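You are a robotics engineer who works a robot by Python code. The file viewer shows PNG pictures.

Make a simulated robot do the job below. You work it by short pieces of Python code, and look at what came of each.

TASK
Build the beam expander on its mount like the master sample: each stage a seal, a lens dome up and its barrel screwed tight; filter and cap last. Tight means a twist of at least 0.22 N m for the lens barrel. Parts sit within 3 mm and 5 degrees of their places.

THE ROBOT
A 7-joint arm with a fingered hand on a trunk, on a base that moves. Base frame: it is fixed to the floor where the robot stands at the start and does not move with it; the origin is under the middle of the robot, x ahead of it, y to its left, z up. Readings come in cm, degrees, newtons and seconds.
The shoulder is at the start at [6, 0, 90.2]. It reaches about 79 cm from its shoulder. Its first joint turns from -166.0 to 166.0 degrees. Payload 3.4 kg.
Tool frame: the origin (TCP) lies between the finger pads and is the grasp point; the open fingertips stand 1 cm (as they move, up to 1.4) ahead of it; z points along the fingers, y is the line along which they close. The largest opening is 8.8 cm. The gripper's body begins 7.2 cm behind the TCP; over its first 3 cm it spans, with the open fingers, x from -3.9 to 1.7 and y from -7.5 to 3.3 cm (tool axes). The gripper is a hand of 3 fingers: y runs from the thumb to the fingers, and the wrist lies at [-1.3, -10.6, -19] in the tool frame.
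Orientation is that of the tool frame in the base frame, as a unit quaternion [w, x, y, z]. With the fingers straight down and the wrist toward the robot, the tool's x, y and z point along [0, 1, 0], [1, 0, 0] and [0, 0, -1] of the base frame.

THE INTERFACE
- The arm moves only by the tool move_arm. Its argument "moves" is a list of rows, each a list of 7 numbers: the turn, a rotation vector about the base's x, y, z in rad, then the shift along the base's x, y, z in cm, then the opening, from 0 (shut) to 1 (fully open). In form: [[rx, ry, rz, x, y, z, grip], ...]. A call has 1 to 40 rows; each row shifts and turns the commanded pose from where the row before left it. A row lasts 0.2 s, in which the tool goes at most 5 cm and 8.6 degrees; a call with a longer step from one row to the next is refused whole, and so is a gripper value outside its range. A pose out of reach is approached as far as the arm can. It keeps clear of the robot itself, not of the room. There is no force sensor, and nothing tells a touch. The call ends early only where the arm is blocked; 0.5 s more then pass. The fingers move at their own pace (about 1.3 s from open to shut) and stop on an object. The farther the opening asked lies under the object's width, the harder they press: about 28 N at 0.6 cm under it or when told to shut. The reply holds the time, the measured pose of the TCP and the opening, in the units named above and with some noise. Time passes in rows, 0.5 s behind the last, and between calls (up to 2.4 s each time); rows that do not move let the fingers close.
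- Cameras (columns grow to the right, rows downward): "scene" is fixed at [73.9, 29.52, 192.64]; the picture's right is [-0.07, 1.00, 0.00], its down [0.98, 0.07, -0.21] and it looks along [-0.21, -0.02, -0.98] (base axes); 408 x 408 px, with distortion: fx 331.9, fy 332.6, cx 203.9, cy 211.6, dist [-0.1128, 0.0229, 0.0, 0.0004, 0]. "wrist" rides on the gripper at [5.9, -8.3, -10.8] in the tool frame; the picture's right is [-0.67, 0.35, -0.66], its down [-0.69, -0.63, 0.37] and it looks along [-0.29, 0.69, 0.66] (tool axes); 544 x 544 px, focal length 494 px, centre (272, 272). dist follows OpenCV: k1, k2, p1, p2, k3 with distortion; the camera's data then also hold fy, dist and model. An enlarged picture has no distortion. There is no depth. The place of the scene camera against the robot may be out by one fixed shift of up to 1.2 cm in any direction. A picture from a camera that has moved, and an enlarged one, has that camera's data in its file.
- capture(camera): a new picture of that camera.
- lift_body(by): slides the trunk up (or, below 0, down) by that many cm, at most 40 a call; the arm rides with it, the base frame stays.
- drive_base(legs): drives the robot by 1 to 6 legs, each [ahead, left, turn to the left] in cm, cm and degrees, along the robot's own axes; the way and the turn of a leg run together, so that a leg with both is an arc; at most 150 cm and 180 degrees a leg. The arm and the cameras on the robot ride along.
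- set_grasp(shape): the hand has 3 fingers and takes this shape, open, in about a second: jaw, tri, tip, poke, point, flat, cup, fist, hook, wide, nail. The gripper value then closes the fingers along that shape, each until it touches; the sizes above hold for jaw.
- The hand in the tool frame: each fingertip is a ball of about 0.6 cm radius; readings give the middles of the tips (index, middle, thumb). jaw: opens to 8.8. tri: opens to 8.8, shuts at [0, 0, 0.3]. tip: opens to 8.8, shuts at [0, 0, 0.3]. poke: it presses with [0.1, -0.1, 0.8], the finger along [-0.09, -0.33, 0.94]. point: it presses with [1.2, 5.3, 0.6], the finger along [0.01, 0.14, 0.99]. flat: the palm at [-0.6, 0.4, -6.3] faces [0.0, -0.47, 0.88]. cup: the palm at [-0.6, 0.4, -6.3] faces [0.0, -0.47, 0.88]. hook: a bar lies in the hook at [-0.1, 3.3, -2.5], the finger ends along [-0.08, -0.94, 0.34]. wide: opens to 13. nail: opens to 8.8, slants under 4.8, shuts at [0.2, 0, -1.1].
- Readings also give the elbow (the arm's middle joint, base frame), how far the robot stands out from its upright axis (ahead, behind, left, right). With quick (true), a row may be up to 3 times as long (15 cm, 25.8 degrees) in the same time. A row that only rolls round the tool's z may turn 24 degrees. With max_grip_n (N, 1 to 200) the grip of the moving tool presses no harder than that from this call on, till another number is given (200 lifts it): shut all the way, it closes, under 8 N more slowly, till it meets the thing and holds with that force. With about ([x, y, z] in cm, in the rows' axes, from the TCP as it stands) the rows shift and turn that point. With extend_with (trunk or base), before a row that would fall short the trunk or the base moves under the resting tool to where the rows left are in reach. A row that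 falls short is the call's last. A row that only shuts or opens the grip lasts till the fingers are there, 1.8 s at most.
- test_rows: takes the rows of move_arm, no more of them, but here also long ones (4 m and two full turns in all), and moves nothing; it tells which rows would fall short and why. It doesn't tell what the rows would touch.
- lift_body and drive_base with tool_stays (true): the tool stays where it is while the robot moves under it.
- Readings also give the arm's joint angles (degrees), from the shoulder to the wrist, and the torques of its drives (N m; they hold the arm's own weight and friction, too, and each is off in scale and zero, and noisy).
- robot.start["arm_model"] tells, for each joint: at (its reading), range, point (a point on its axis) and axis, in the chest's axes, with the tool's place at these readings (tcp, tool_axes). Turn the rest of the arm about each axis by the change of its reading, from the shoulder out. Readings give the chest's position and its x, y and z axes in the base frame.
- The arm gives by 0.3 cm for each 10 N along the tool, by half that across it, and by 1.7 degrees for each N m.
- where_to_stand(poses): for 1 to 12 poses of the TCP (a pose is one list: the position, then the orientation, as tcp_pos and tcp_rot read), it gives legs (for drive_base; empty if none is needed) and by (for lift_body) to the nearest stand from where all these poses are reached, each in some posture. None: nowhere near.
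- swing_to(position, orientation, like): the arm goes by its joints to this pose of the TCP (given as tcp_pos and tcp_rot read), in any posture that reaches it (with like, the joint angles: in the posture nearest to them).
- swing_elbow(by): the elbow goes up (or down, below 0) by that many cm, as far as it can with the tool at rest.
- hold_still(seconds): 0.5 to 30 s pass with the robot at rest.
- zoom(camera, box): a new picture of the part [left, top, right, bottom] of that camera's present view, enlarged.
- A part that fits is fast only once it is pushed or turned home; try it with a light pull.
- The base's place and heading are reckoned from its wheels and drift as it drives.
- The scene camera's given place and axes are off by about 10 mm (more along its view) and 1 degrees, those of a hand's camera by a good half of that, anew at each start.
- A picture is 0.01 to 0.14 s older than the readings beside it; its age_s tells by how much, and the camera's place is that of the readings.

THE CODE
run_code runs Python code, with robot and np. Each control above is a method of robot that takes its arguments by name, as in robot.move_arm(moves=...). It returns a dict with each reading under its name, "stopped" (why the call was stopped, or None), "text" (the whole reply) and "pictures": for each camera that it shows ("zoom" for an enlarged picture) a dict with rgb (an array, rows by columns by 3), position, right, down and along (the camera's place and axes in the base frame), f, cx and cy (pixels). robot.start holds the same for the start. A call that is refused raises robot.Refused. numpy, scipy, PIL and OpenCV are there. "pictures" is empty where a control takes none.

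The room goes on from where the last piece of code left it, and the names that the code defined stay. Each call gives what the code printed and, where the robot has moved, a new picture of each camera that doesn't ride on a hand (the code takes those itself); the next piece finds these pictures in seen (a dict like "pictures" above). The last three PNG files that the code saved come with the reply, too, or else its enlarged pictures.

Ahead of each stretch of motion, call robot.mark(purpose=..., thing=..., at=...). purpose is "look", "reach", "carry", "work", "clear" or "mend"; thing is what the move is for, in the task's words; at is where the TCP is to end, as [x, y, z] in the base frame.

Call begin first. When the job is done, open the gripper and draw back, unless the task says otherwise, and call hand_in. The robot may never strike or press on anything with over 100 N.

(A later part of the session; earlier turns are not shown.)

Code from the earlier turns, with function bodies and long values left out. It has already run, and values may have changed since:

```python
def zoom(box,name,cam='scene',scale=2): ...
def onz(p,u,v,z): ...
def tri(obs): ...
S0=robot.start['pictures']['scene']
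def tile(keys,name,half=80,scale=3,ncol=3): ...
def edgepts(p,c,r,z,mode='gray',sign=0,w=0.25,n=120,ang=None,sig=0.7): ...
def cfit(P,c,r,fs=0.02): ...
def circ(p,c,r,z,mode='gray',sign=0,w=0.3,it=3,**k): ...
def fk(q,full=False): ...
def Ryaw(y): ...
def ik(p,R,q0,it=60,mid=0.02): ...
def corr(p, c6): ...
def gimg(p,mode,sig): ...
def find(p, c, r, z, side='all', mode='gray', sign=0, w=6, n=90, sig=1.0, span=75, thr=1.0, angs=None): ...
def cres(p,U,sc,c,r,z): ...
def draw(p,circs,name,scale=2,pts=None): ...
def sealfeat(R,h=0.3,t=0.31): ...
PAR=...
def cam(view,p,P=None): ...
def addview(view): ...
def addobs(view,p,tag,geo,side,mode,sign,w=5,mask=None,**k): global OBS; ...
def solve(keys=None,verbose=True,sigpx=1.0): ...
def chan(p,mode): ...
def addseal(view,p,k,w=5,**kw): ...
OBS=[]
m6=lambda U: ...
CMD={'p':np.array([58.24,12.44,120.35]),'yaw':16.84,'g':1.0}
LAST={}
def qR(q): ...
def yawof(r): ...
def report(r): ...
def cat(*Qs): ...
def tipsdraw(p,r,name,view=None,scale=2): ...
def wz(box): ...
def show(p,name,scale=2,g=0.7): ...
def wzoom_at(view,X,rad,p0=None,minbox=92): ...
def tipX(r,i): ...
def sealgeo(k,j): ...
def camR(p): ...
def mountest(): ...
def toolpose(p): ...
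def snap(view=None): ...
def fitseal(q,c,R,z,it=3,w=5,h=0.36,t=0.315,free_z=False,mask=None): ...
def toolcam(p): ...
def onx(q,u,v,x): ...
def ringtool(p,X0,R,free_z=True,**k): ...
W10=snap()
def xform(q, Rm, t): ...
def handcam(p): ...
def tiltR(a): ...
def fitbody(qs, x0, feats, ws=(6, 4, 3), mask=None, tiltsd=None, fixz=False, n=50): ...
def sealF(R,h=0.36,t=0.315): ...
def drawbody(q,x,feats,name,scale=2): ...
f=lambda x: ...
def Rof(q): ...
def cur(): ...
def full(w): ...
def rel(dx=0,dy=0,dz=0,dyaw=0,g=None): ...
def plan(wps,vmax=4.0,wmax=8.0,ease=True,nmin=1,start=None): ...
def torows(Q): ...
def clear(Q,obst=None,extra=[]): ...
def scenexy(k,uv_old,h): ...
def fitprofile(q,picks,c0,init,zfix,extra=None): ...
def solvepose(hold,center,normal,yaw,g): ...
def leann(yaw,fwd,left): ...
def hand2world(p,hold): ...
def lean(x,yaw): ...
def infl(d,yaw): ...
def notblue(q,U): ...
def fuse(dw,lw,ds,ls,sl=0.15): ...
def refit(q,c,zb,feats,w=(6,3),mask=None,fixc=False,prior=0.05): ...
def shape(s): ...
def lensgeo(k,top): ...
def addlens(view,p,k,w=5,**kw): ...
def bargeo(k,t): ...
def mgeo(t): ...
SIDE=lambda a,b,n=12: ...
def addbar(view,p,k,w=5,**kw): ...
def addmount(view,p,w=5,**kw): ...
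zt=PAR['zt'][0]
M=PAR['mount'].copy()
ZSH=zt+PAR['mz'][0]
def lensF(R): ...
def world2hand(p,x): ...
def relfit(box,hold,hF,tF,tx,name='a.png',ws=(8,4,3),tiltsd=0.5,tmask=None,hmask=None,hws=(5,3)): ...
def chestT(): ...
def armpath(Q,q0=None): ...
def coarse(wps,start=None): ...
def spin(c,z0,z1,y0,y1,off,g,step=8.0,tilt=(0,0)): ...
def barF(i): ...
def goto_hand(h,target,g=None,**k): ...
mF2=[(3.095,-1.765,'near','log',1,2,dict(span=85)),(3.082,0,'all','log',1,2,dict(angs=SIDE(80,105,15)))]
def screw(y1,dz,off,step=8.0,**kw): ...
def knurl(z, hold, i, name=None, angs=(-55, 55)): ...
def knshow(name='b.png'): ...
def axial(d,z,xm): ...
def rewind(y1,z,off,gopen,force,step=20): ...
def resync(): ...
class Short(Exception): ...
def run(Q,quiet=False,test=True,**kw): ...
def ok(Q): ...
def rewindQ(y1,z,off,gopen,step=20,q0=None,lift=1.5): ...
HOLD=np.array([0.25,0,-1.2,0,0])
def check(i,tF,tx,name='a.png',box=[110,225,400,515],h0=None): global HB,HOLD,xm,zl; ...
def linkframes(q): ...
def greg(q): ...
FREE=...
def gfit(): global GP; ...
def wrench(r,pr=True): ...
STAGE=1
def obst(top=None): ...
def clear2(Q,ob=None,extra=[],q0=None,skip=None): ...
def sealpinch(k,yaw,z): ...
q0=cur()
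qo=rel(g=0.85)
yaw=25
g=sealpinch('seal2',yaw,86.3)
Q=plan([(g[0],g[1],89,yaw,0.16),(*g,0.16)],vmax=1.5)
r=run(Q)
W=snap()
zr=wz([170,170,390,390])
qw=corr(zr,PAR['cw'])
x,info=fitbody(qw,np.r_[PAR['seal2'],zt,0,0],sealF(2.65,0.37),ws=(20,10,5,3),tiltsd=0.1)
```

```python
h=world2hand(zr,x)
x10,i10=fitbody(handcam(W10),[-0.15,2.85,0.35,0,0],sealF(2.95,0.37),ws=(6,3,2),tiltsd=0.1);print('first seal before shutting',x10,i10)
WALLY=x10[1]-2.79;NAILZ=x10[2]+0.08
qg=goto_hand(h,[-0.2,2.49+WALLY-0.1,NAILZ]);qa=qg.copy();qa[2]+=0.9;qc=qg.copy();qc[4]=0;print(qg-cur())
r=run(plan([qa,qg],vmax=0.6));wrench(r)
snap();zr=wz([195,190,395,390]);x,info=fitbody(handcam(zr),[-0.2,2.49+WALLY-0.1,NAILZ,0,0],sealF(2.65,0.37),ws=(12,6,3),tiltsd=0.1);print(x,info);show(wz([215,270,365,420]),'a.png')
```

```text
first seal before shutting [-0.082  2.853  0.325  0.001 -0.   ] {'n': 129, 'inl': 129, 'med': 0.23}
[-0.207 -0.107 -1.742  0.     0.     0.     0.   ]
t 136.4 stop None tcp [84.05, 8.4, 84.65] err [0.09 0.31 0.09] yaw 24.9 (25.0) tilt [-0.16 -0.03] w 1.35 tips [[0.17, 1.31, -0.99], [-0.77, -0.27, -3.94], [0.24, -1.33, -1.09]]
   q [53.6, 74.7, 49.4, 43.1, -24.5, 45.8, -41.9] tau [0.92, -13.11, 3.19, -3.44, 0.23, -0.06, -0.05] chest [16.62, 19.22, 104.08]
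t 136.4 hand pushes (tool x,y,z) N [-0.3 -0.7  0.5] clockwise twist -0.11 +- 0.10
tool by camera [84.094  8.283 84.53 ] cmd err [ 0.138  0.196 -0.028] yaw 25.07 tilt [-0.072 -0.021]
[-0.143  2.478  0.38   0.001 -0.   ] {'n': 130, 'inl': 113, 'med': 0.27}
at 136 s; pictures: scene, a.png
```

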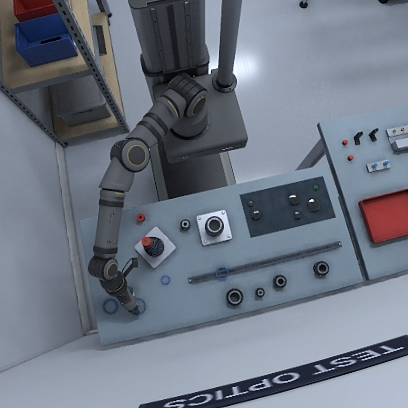

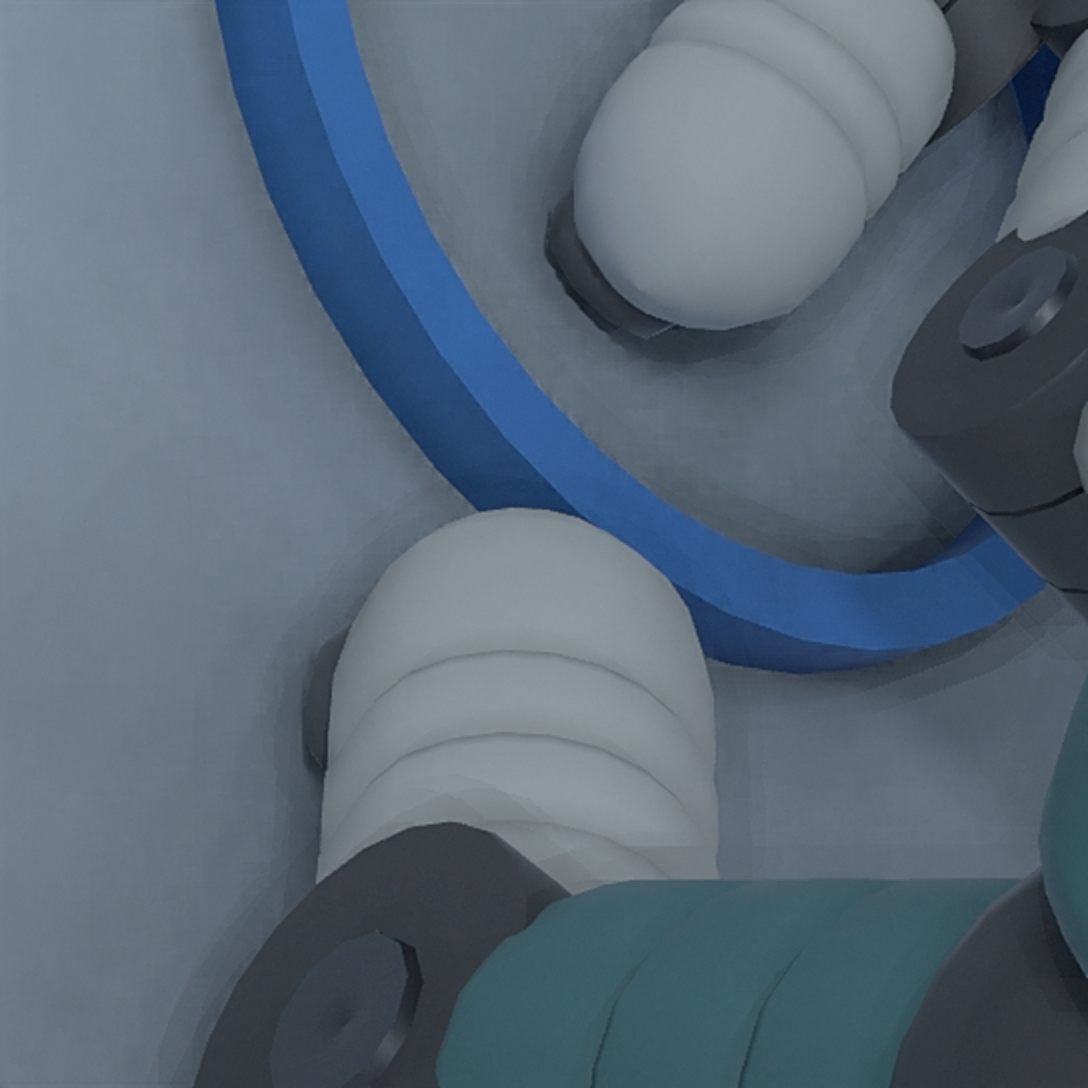

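```python
def fitheld(F,x0,box,tries=None,tiltsd=None,name='a.png',mask=None):
    z=wz(box);hq=handcam(z);best=None
    for dx in (tries or [np.zeros(5)]):
        try: x,info=fitbody(hq,np.array(x0)+dx,F,ws=(16,10,6,3),tiltsd=tiltsd,mask=mask)
        except Exception as e: continue
        if best is None or info['inl']>best[1]['inl']: best=(x,info)
    x,info=best;print('held',x[:3],np.degrees(x[3:]),info)
    if name: drawbody(hq,x,F,name)
    return x,z
TR=[np.array([dx,0,dz,ax,ay]) for dx,dz,ay in [(0,0,0),(-0.3,-0.05,-0.1),(-0.5,-0.15,-0.22),(-0.6,-0.25,-0.32),(0.3,0,0.1)] for ax in (0,-0.07,0.07)]
r=run(np.array([cur(),rel(dz=-0.05),rel(dz=-0.05,g=0)]),max_grip_n=5)
robot.mark(purpose='carry',thing='second seal',at=[57,31.5,90.6])
r=run(plan([rel(dz=2.4)],vmax=0.8))
snap();HOLD,zr=fitheld(sealF(2.65,0.37),[-0.3,2.25,0.4,0,0],[195,170,395,370],TR)
```

```text
t 138.1 stop None tcp [84.04, 8.38, 84.62] err [0.08 0.29 0.11] yaw 24.9 (25.0) tilt [-0.16 -0.03] w 0.02 tips [[0.34, 0.36, -0.92], [-0.81, -0.28, -4.44], [0.19, -0.68, -1.19]]
   q [53.6, 74.8, 49.4, 43.1, -24.5, 45.9, -42.0] tau [0.15, -13.34, 3.0, -2.86, 0.11, -0.16, -0.01] chest [16.61, 19.21, 104.08]
t 139.6 stop None tcp [83.94, 8.33, 87.0] err [-0.02  0.24  0.09] yaw 24.9 (25.0) tilt [-0.16 -0.03] w 0.02 tips [[0.34, 0.36, -0.92], [-0.71, -0.26, -4.76], [0.19, -0.68, -1.19]]
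   q [53.6, 72.3, 49.5, 42.9, -23.9, 48.1, -41.1] tau [0.69, -13.94, 3.16, -3.33, 0.21, -0.14, 0.01] chest [16.62, 19.22, 104.08]
tool by camera [84.065  8.317 86.991] cmd err [0.109 0.23  0.083] yaw 25.06 tilt [-0.054  0.051]
held [-0.16   2.335  0.381] [-0.019 -3.348] {'n': 118, 'inl': 107, 'med': 0.45}
at 140 s; pictures: scene, a.png
```

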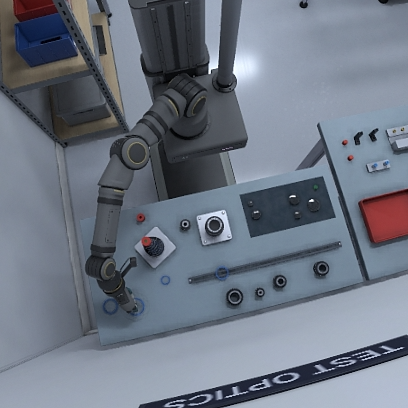

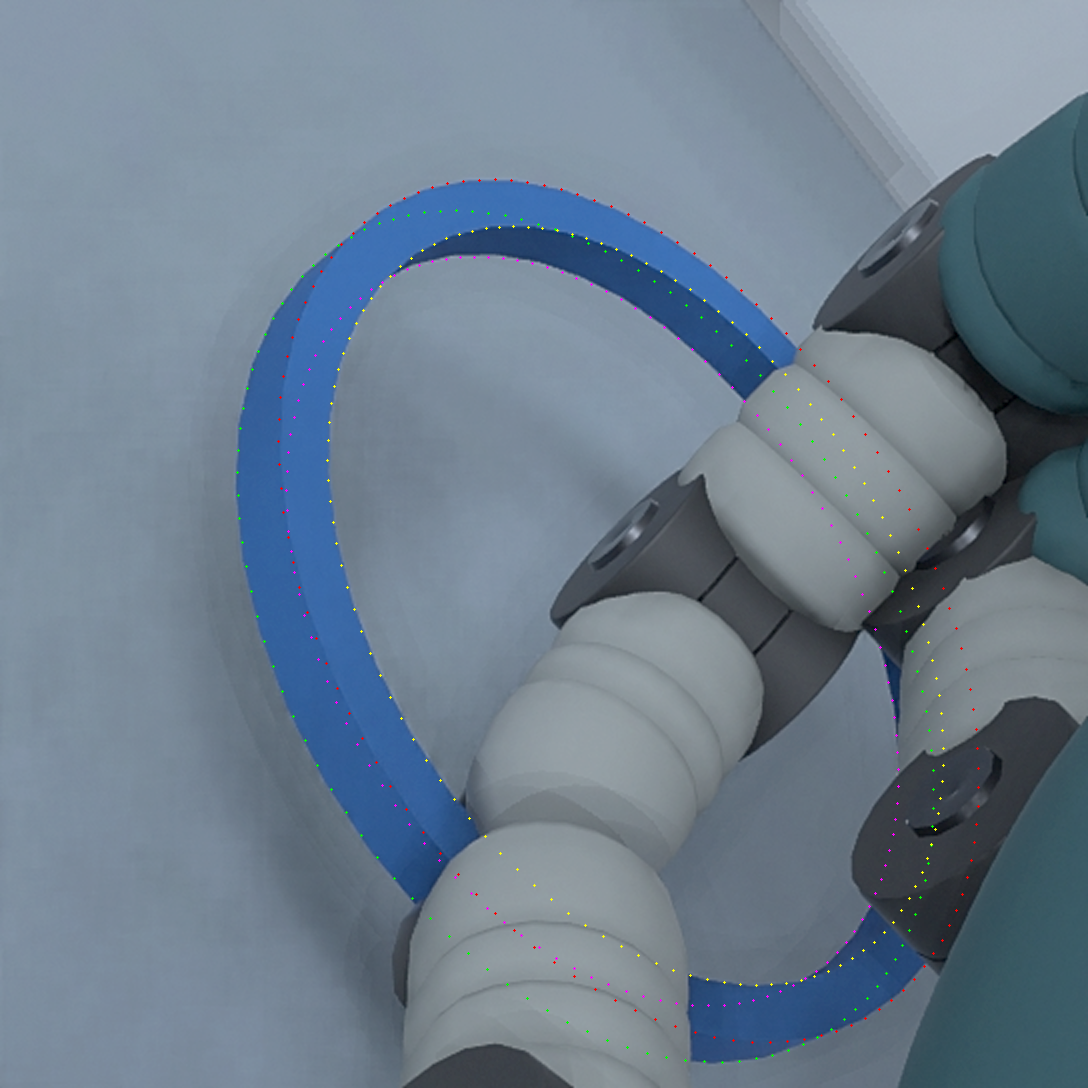

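```python
def zshoulder(n): return ZSH+2.198*n      # shoulder under stage n+1
def zbarrel(n): return zshoulder(n)+0.425  # bottom of barrel n (0-based)
hx=HOLD.copy();hx[4]=np.radians(-6)
qh=solvepose(hx,np.r_[M,zshoulder(1)+0.86+1.2],leann(17,4,0),17,0);print(qh)
Q=plan([(83.5,8.5,94.5,22,0),(77,17.5,100,10,0),(63,29,98,12,0,2,1),(qh[0],qh[1],qh[2]+1.5,17,0,qh[5],qh[6]),qh],vmax=3.4)
print(clear2(Q,skip=(0,len(Q)-5),extra=[([0.2,2.3,-0.4],2.7)]))
robot.mark(purpose='carry',thing='second seal',at=[float(qh[0]),float(qh[1]),float(qh[2]-1.3)])
r=run(Q);FREE.append(r)
snap();HOLD,zr=fitheld(sealF(2.65,0.37),HOLD,[150,170,400,420],TR,name=None)
def sealrel(i,z,hold,yaw=17):
    # seal i (0-based) over barrel i-1
    qw=corr(z,PAR['cw']);F=barF(i-1)
    xb,info=fitbody(qw,np.r_[M,zbarrel(i-1),0,0],F,ws=(12,6,3),tiltsd=0.1,mask=notblue);print('barrel',xb[:3],info)
    xr=hand2world(z,hold);dw=xr[:3]-xb[:3]-[0,0,1.773];print('wrist rel',dw,'lean',lean(xr,yaw))
    draw(qw,[(xb[:2],f[0],xb[2]+f[1]) for f in F],'a.png')
    sz=zoom([180,188,248,256],'c.png');qs=cam('scene',sz);R=2.95-0.3*i
    xs,info=fitbody(qs,np.r_[M+dw[:2],zshoulder(i)+dw[2],xr[3:]],[(R,0.37,'all','blue',-1,6),(R-0.313,0.37,'all','blue',1,6)],ws=(5,3,2),fixz=True,tiltsd=None)
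    ds=xs[:3]-np.r_[M,zshoulder(i)];print('scene rel',ds,lean(xs,yaw),info)
    d=fuse(dw,xb[:3]+[0,0,2.5]-qw['position'],ds,xs[:3]-qs['position']);print('fused',d);return d,dw,ds
d,dw,ds=sealrel(1,zr,HOLD)
```

```text
[56.845 31.476 92.006 17.     0.     4.577  5.569]
('n', 16, 'sample', (3.7, 0, [5.9, -8.3, -10.8]), 'stack', (8.6, 11, [0.2, 2.3, -0.4]), 'forearm', (5.3, 0), 'ikerr', 0.0, array([ 62.,  -5.,  54., 136.,  44.,  19., -43.]))
t 144.1 stop None tcp [56.94, 31.72, 92.08] err [0.1  0.24 0.07] yaw 17.4 (17.0) tilt [-5.57  4.39] w 0.02 tips [[0.26, 0.34, -1.1], [-0.72, -0.2, -4.87], [0.24, -0.61, -1.25]]
   q [64.6, -4.6, 57.1, 135.8, 41.9, 18.8, -41.6] tau [0.78, -1.45, -0.82, -4.26, -0.04, -0.2, 0.01] chest [16.55, 19.27, 104.14]
tool by camera [57.057 31.565 92.073] cmd err [0.212 0.089 0.067] yaw 17.36 tilt [-5.707  4.434]
held [-4.082 -5.413  9.086] [ -5.249 -59.297] {'n': 16, 'inl': 15, 'med': 0.11}
barrel [59.132 32.123 88.338] {'n': 160, 'inl': 148, 'med': 0.25}
wrist rel [-7.45   0.997 11.764] lean [ 6.498 45.961]
Traceback (most recent call last):
  File "code83", line 21, in <module>
    d,dw,ds=sealrel(1,zr,HOLD)
            ~~~~~~~^^^^^^^^^^^
  File "code83", line 18, in sealrel
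    xs,info=fitbody(qs,np.r_[M+dw[:2],zshoulder(i)+dw[2],xr[3:]],[(R,0.37,'all','blue',-1,6),(R-0.313,0.37,'all','blue',1,6)],ws=(5,3,2),fixz=True,tiltsd=None)
            ~~~~~~~^^^^^^^^^^^^^^^^^^^^^^^^^^^^^^^^^^^^^^^^^^^^^^^^^^^^^^^^^^^^^^^^^^^^^^^^^^^^^^^^^^^^^^^^^^^^^^^^^^^^^^^^^^^^^^^^^^^^^^^^^^^^^^^^^^^^^^^^^^^^
  File "code32", line 27, in fitbody
    s=least_squares(f,x);x=s.x
  File "code32", line 25, in f
    o=np.concatenate(o);o=np.sign(o)*np.sqrt(np.log1p((o/0.6)**2))*0.6
ValueError: need at least one array to concatenate
at 144 s; pictures: scene, a.png, c.png
```

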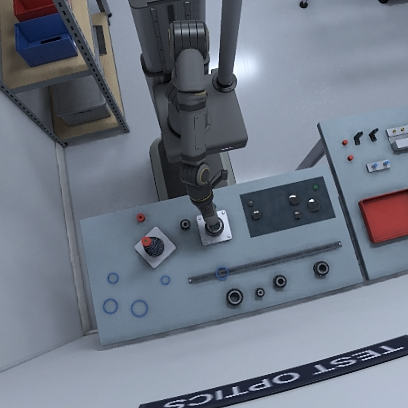

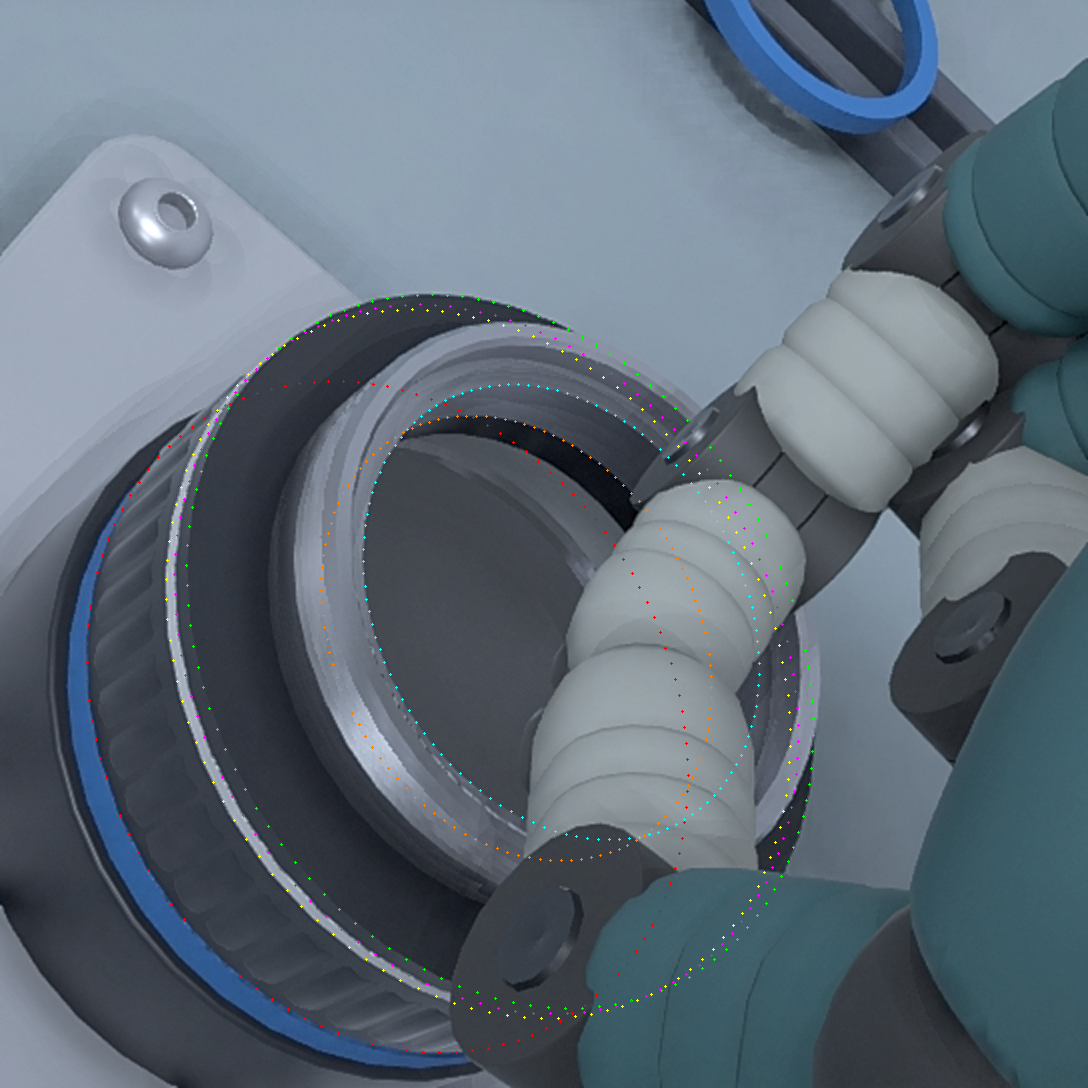

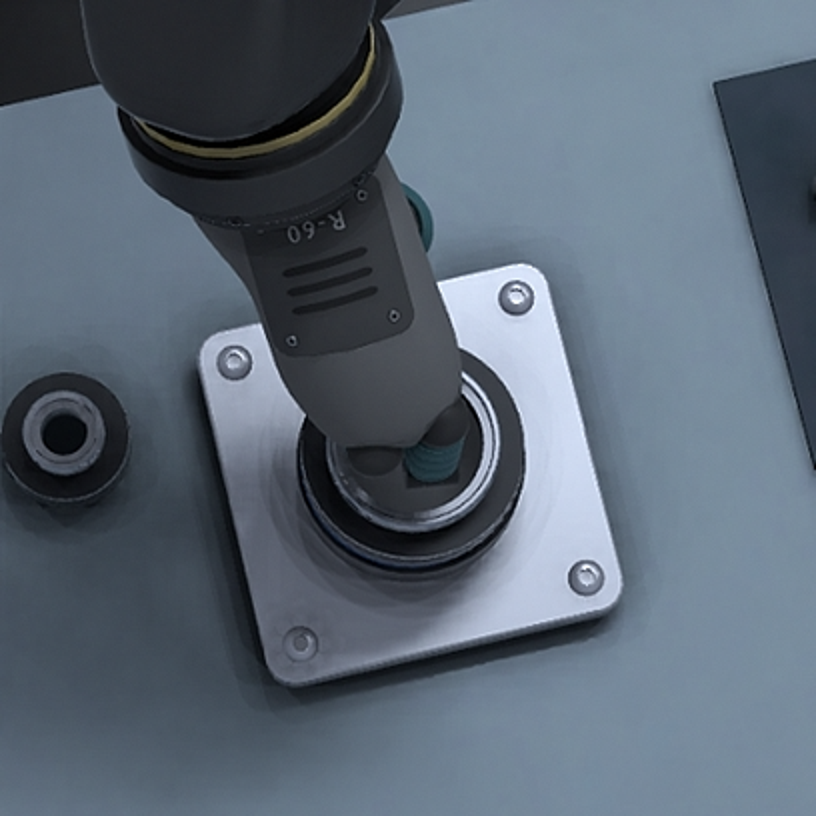

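```python
def sceneseal(k,uv):
    R=2.95-0.3*(int(k[-1])-1)
    z=robot.zoom(camera='scene',box=[int(uv[0]-34),int(uv[1]-34),int(uv[0]+34),int(uv[1]+34)])['pictures']['zoom'];qs=cam('scene',z)
    c=onz(cam('scene',S0),*uv,zt+0.37)
    x,info=fitbody(qs,np.r_[c[:2],zt,0,0],[(R,0.37,'all','blue',-1,6),(R-0.313,0.37,'all','blue',1,6)],ws=(8,4,2),fixz=True,tiltsd=0.05,mask=None);print(k,x[:2],info);return x[:2]
global_old=PAR['seal2'].copy()
OBS=[o for o in OBS if o['tag'][0] not in ()]
s2=sceneseal('seal2',(139,308));print(s2-global_old)
def sealpinch(c,i,yaw,z):
    R=2.95-0.3*i
    g=np.r_[c,0]-Ryaw(yaw)@[0.2,R-0.16-0.05,0];return (g[0],g[1],z,yaw)
CMD['p']=CMD['p']+[0.12,0.15,0.07]
g=sealpinch(s2+[0.1,-0.05],1,22,86.3)
Q=plan([(60,30,97,14,0.1,3,3),(77,17.5,100,10,0.16),(g[0]-0.4,g[1]+0.3,94.5,20,0.16),(g[0],g[1],89,22,0.16),(*g,0.16)],vmax=3.8)
print(clear2(Q,skip=(3,99)))
robot.mark(purpose='mend',thing='second seal',at=[float(g[0]),float(g[1]),84.6])
r=run(Q,max_grip_n=200);FREE.append(r)
snap();zr=wz([170,170,390,390]);qw=corr(zr,PAR['cw'])
x,info=fitbody(qw,np.r_[s2+[0.1,-0.05],zt,0,0],sealF(2.65,0.37),ws=(20,10,5,3),tiltsd=0.1);h=world2hand(zr,x);print(x,info,h);drawbody(qw,x,sealF(2.65,0.37),'a.png')
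```

```text
seal2 [86.732 10.167] {'n': 100, 'inl': 100, 'med': 0.24}
[0.509 0.736]
('n', 14, 'sample', (3.7, 7, [0, -4.5, -5]), 'stack', (5.6, 0, [0, np.float64(1.1298749462781756), 0.0]), 'forearm', (4.0, 14), 'ikerr', 0.0, array([ 52.,  72.,  47.,  43., -24.,  45., -37.]))
t 148.1 stop None tcp [84.58, 8.92, 86.36] err [-0.07 -0.1   0.06] yaw 21.9 (22.0) tilt [-0.38 -0.16] w 1.4 tips [[0.15, 1.31, -0.95], [-0.71, -0.36, -4.0], [0.25, -1.33, -1.26]]
   q [53.0, 72.8, 50.0, 44.2, -27.9, 45.3, -35.3] tau [0.81, -13.7, 3.04, -3.01, 0.12, -0.32, 0.01] chest [16.69, 19.29, 104.3]
tool by camera [84.467  8.973 86.278] cmd err [-0.178 -0.044 -0.022] yaw 21.88 tilt [-0.227 -0.093]
[86.697 10.18  84.979  0.    -0.001] {'n': 150, 'inl': 149, 'med': 0.43} [-0.316  2.479 -1.265  0.005 -0.   ]
at 148 s; pictures: scene, a.png
```

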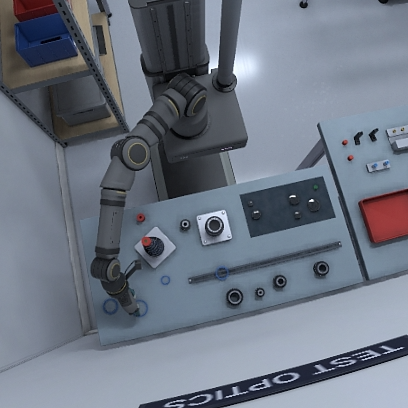

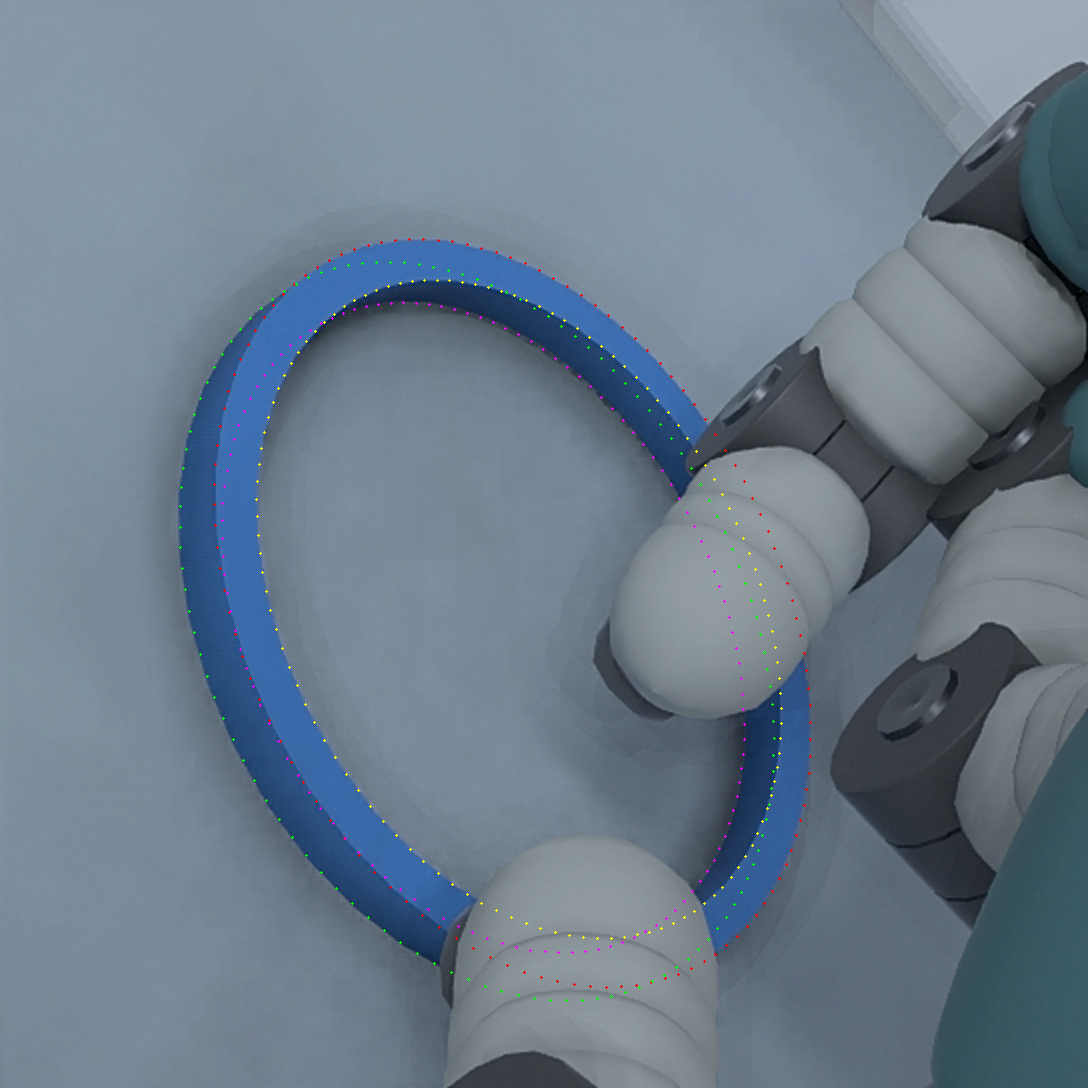

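```python
qg=goto_hand(h,[-0.2,2.5,0.58]);qa=qg.copy();qa[2]+=0.9
r=run(plan([qa,qg],vmax=0.6));wrench(r)
snap();zr=wz([195,190,395,390]);x,info=fitbody(handcam(zr),[-0.2,2.5,0.5,0,0],sealF(2.65,0.37),ws=(12,6,3),tiltsd=0.1);print(x,info);show(wz([215,270,365,420]),'a.png')
r=run(np.array([cur(),rel(g=0)]),max_grip_n=12);wrench(r)
snap();HOLD,zr=fitheld(sealF(2.65,0.37),[-0.3,2.3,0.5,0,0],[195,170,395,370],TR,name=None);show(wz([215,270,365,420]),'b.png')
```

```text
t 149.8 stop None tcp [84.54, 9.08, 84.69] err [-0.04 -0.04  0.24] yaw 21.8 (22.0) tilt [-0.38 -0.16] w 1.42 tips [[0.15, 1.31, -0.95], [-0.71, -0.36, -4.0], [0.25, -1.33, -1.26]]
   q [52.7, 74.6, 49.4, 44.2, -27.9, 43.6, -35.8] tau [0.44, -11.96, 2.63, -3.03, 0.0, -0.08, -0.09] chest [16.68, 19.29, 104.3]
t 149.8 hand pushes (tool x,y,z) N [-0.6  0.6  3. ] clockwise twist -0.10 +- 0.10
tool by camera [84.598  9.158 84.624] cmd err [0.016 0.042 0.169] yaw 21.81 tilt [-0.309 -0.057]
[-0.207  2.395  0.487  0.003 -0.001] {'n': 130, 'inl': 107, 'med': 0.28}
t 151.1 stop None tcp [84.55, 9.18, 84.56] err [-0.03  0.06  0.11] yaw 21.8 (22.0) tilt [-0.38 -0.16] w 0.08 tips [[0.37, 0.47, -1.16], [-0.59, -0.33, -4.12], [0.2, -0.67, -1.14]]
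   q [52.6, 74.7, 49.4, 44.1, -27.9, 43.6, -35.9] tau [0.4, -11.84, 2.73, -2.59, 0.0, -0.05, -0.06] chest [16.69, 19.29, 104.3]
t 151.1 hand pushes (tool x,y,z) N [-0.2  0.5  3.3] clockwise twist -0.05 +- 0.10
tool by camera [84.513  9.151 84.434] cmd err [-0.068  0.034 -0.021] yaw 21.81 tilt [-0.386 -0.092]
held [-0.232  2.434  0.531] [ 0.395 -0.163] {'n': 114, 'inl': 105, 'med': 0.44}
at 151 s; pictures: scene, a.png, b.png
```

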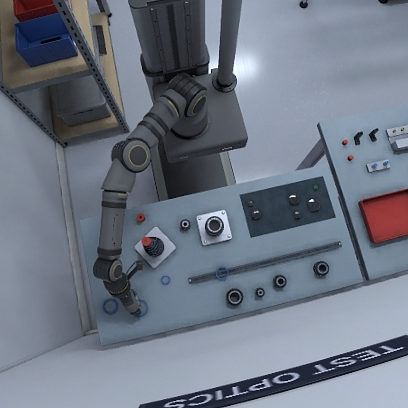

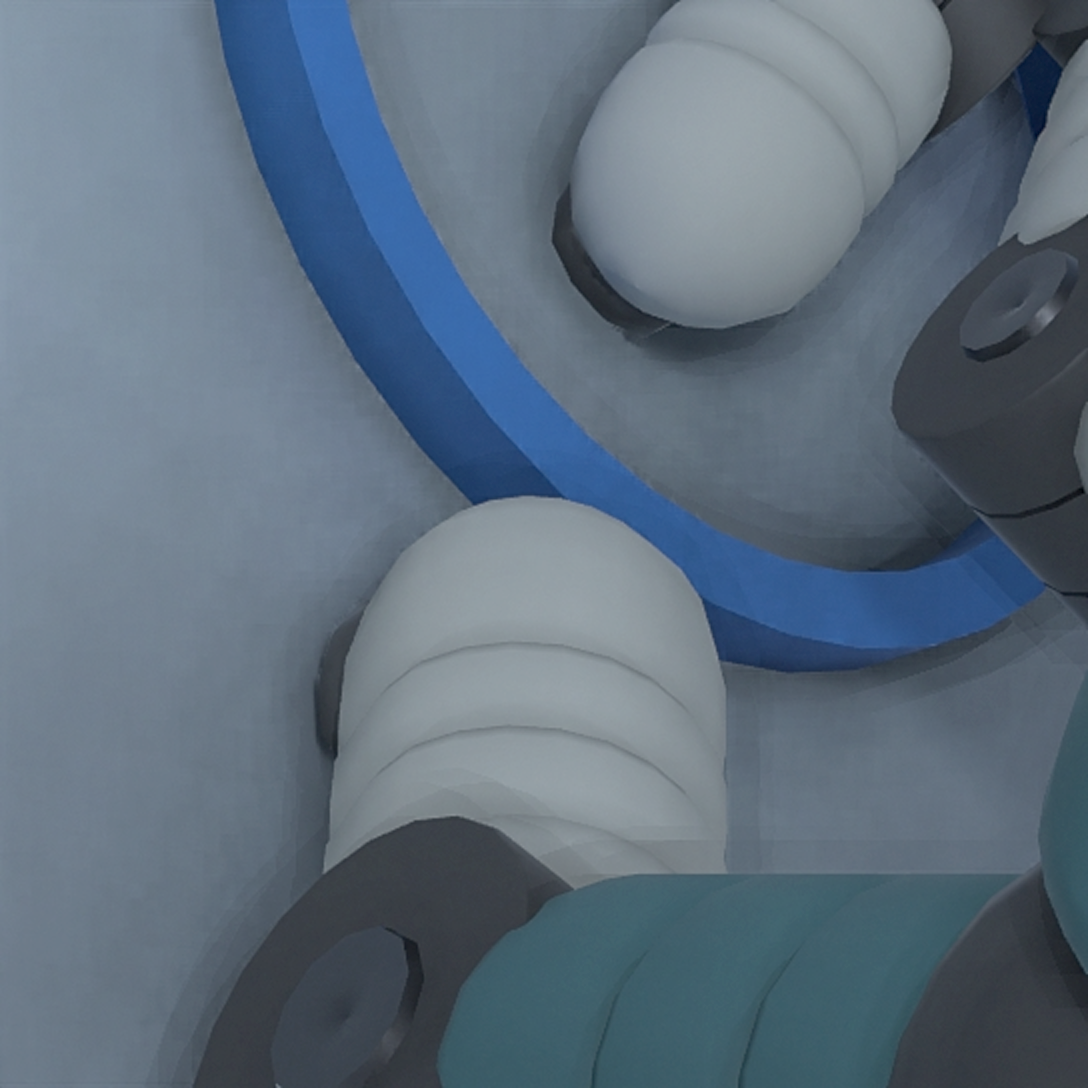

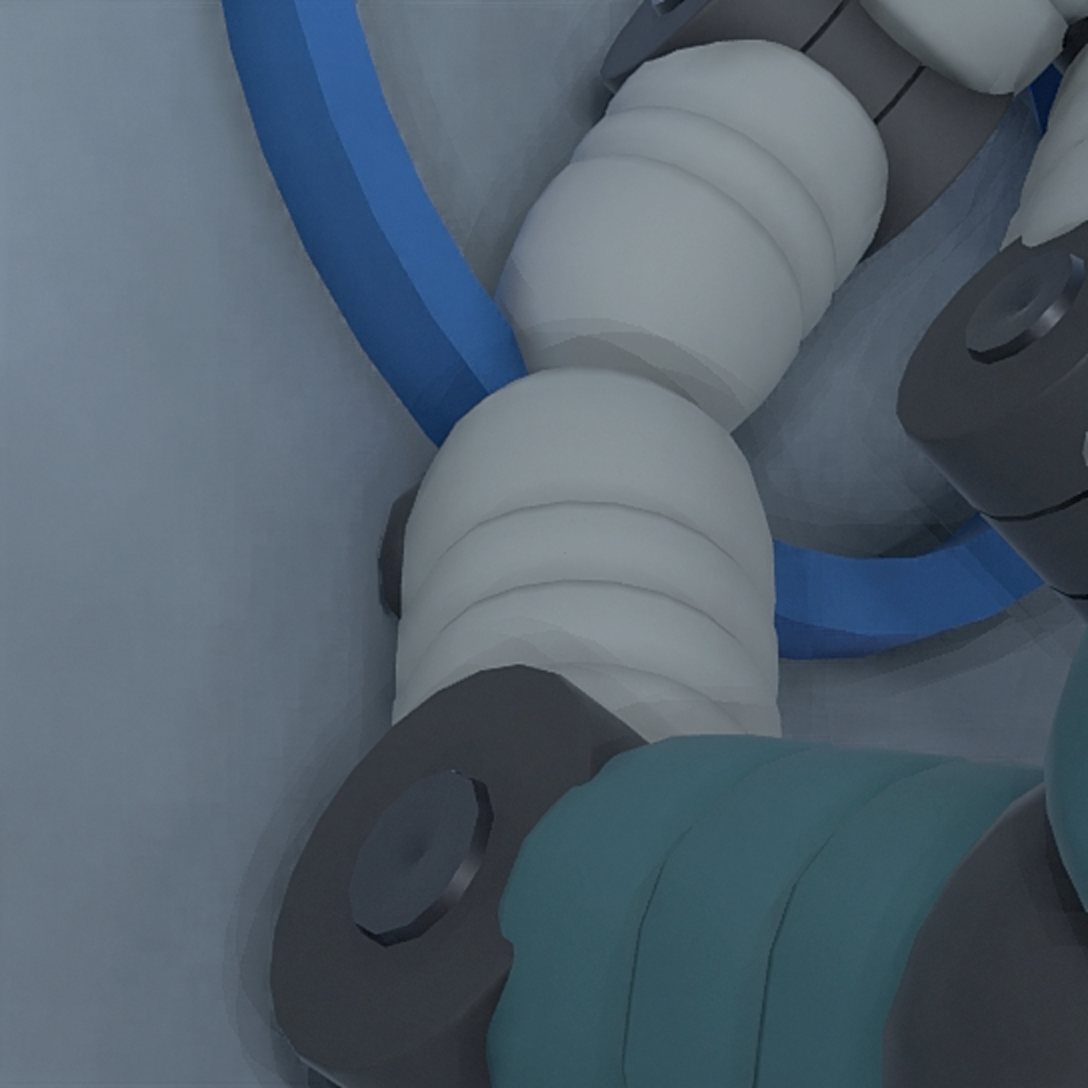

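```python
robot.mark(purpose='carry',thing='second seal',at=[57,31.5,90.7])
r=run(cat(np.array([cur(),cur(),cur()]),plan([rel(dz=2.2)],vmax=0.7)))
snap();HOLD,zr=fitheld(sealF(2.65,0.37),HOLD,[195,170,395,370],TR,name=None);show(wz([215,270,365,420]),'a.png')
```

```text
t 152.9 stop None tcp [84.31, 9.11, 86.65] err [-0.27 -0.01 -0.  ] yaw 21.9 (22.0) tilt [-0.38 -0.16] w 0.0 tips [[0.38, 0.44, -1.03], [-0.76, -0.25, -4.81], [0.15, -0.66, -1.16]]
   q [52.7, 72.3, 49.6, 44.2, -27.3, 45.5, -35.1] tau [0.13, -13.79, 3.26, -3.49, 0.18, -0.18, 0.0] chest [16.7, 19.29, 104.3]
tool by camera [84.591  9.039 86.71 ] cmd err [ 0.01  -0.077  0.055] yaw 21.89 tilt [-0.286 -0.084]
held [-0.058  2.376  0.151] [-2.301 -9.025] {'n': 124, 'inl': 102, 'med': 0.44}
at 153 s; pictures: scene, a.png
```

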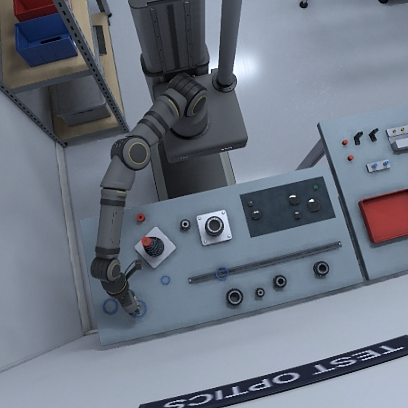

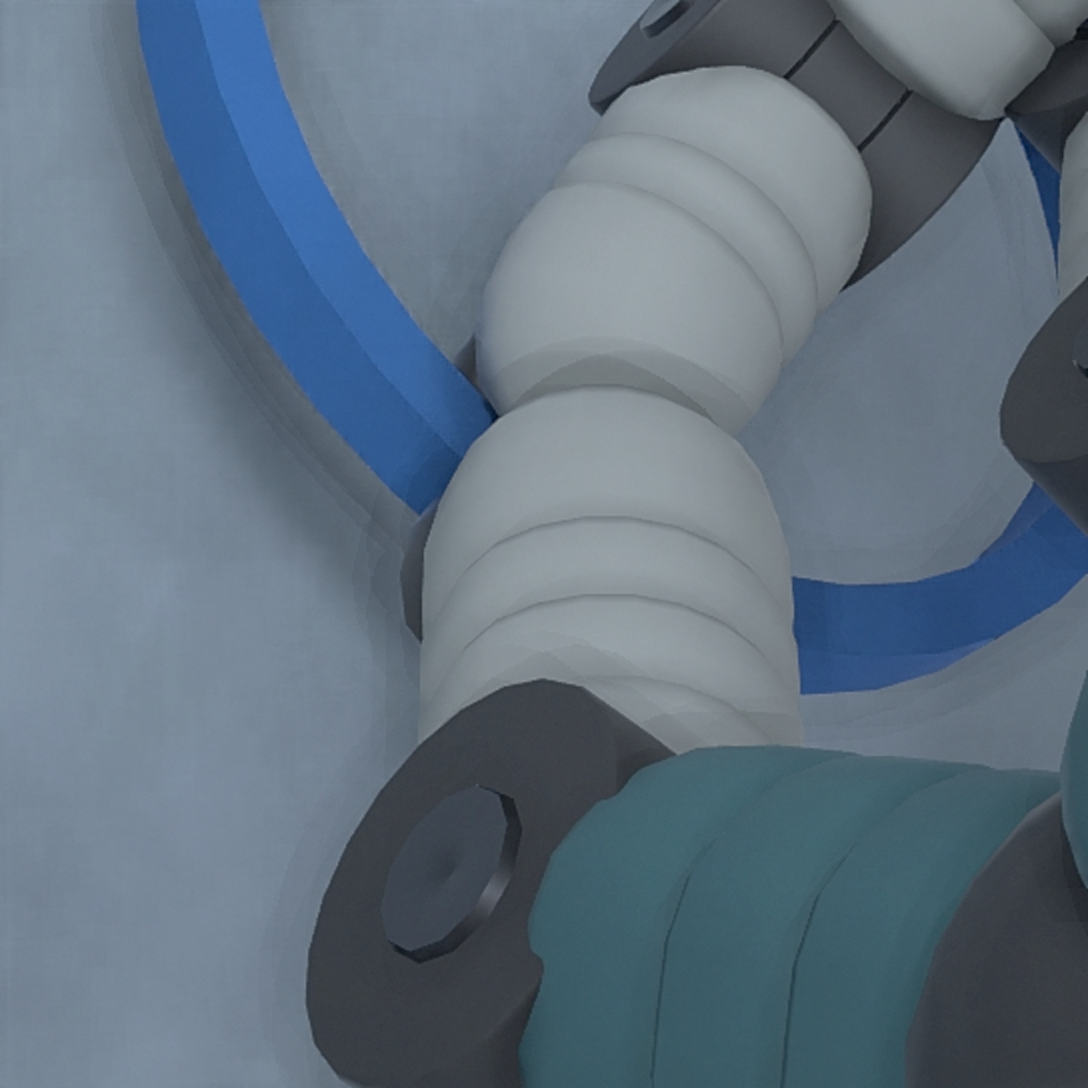

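```python
r=robot.hold_still(seconds=1.5);LAST.clear();LAST.update(r);report(r)
snap();HOLD,zr=fitheld(sealF(2.65,0.37),HOLD,[195,170,395,370],TR,name=None);show(wz([215,270,365,420]),'a.png')
```

```text
t 154.4 stop None tcp [84.32, 9.11, 86.66] err [-0.26 -0.01  0.01] yaw 21.9 (22.0) tilt [-0.38 -0.16] w 0.0 tips [[0.38, 0.44, -1.03], [-0.71, -0.22, -4.86], [0.08, -0.54, -1.17]]
   q [52.7, 72.3, 49.6, 44.2, -27.3, 45.5, -35.1] tau [0.34, -13.45, 3.16, -3.32, 0.16, -0.22, -0.01] chest [16.7, 19.29, 104.3]
tool by camera [84.589  9.039 86.721] cmd err [ 0.007 -0.078  0.067] yaw 21.88 tilt [-0.274 -0.085]
held [-0.137  2.377  0.149] [-2.248 -8.557] {'n': 127, 'inl': 105, 'med': 0.44}
at 154 s; pictures: scene, a.png
```

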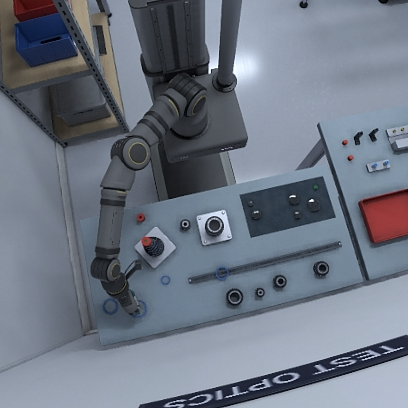

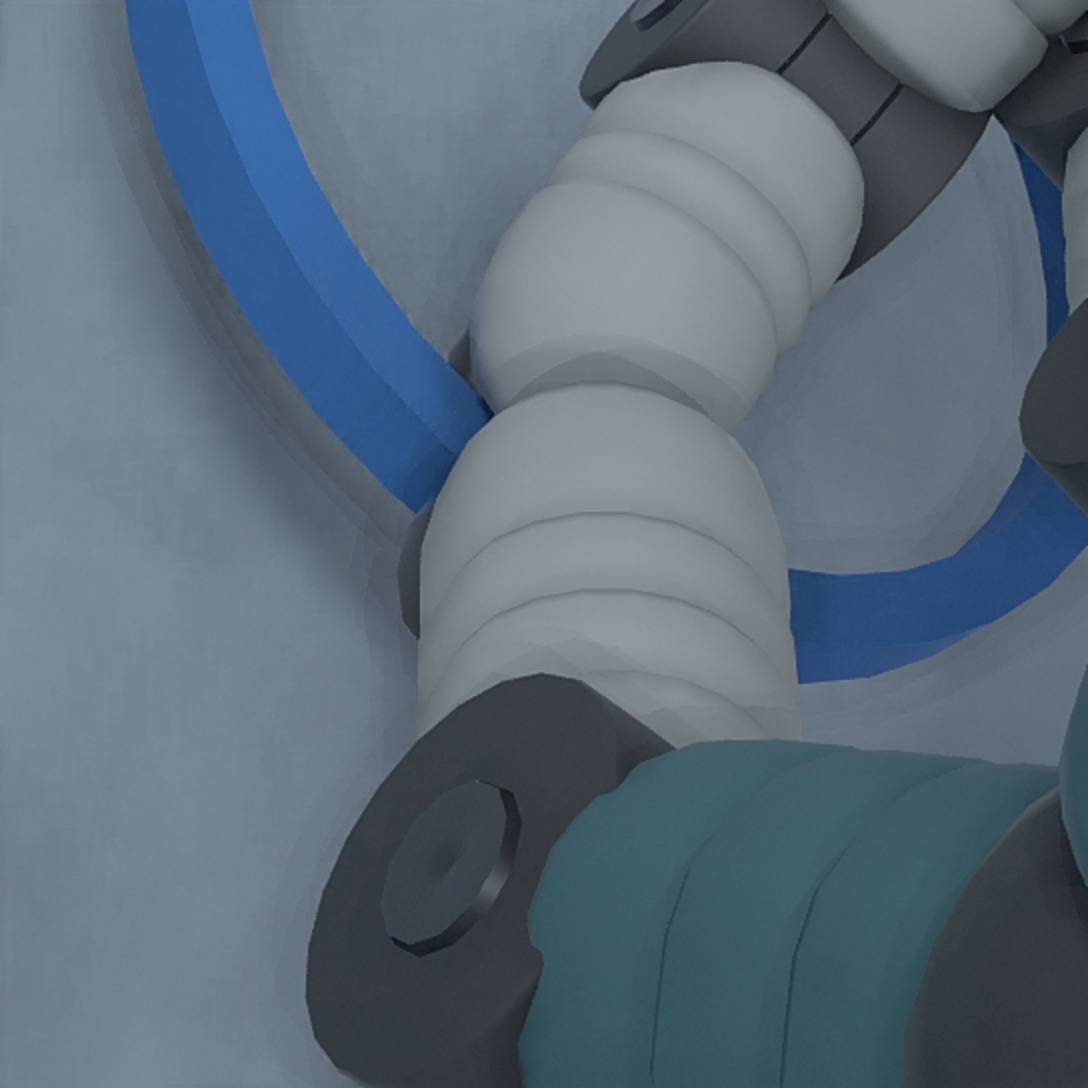

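```python
CMD['p']=CMD['p']+[-0.08,-0.05,0.03];CMD['tilt']=np.array([-0.1,0.3])
qh=solvepose(HOLD,np.r_[M,zshoulder(1)+0.86+1.2],leann(17,4,0),17,0);print(qh)
Q=plan([(83.7,9,94.5,20,0),(77,17.5,100,10,0),(63,29,98,12,0,3,1),(qh[0],qh[1],qh[2]+1.5,17,0,qh[5],qh[6]),qh],vmax=2.8)
print(clear2(Q,skip=(0,len(Q)-5),extra=[([0.2,2.3,-0.4],2.7)]))
r=run(Q);FREE.append(r)
snap();HOLD,zr=fitheld(sealF(2.65,0.37),HOLD,[150,170,400,420],TR,name=None)
d,dw,ds=sealrel(1,zr,HOLD)
```

```text
[56.818 31.478 92.144 17.     0.     7.677  4.194]
('n', 19, 'sample', (3.8, 0, [5.9, -8.3, -10.8]), 'stack', (6.6, 14, [0.2, 2.3, -0.4]), 'forearm', (4.2, 0), 'ikerr', 0.0, array([ 60.,  -6.,  50., 138.,  58.,  19., -58.]))
t 158.7 stop None tcp [56.61, 31.6, 92.04] err [-0.21  0.12 -0.1 ] yaw 17.2 (17.0) tilt [-3.9   7.43] w 0.0 tips [[0.24, 0.18, -1.1], [-0.63, -0.17, -5.06], [0.51, -0.53, -1.16]]
   q [60.0, -6.2, 50.4, 138.6, 58.3, 19.3, -57.5] tau [0.04, -1.85, -0.75, -3.9, 0.17, -0.07, -0.06] chest [16.61, 19.38, 104.23]
tool by camera [56.579 31.583 92.146] cmd err [-0.239  0.105  0.002] yaw 17.18 tilt [-3.969  7.422]
held [-0.448  1.031  0.004] [  8.643 -17.609] {'n': 33, 'inl': 25, 'med': 0.41}
barrel [58.975 32.304 88.388] {'n': 165, 'inl': 150, 'med': 0.26}
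wrist rel [-1.48  -0.005  1.996] lean [-6.915  9.276]
Traceback (most recent call last):
  File "code88", line 8, in <module>
    d,dw,ds=sealrel(1,zr,HOLD)
            ~~~~~~~^^^^^^^^^^^
  File "code83", line 18, in sealrel
    xs,info=fitbody(qs,np.r_[M+dw[:2],zshoulder(i)+dw[2],xr[3:]],[(R,0.37,'all','blue',-1,6),(R-0.313,0.37,'all','blue',1,6)],ws=(5,3,2),fixz=True,tiltsd=None)
            ~~~~~~~^^^^^^^^^^^^^^^^^^^^^^^^^^^^^^^^^^^^^^^^^^^^^^^^^^^^^^^^^^^^^^^^^^^^^^^^^^^^^^^^^^^^^^^^^^^^^^^^^^^^^^^^^^^^^^^^^^^^^^^^^^^^^^^^^^^^^^^^^^^^
  File "code32", line 27, in fitbody
    s=least_squares(f,x);x=s.x
  File "code32", line 25, in f
    o=np.concatenate(o);o=np.sign(o)*np.sqrt(np.log1p((o/0.6)**2))*0.6
ValueError: need at least one array to concatenate
at 159 s; pictures: scene, a.png, c.png
```

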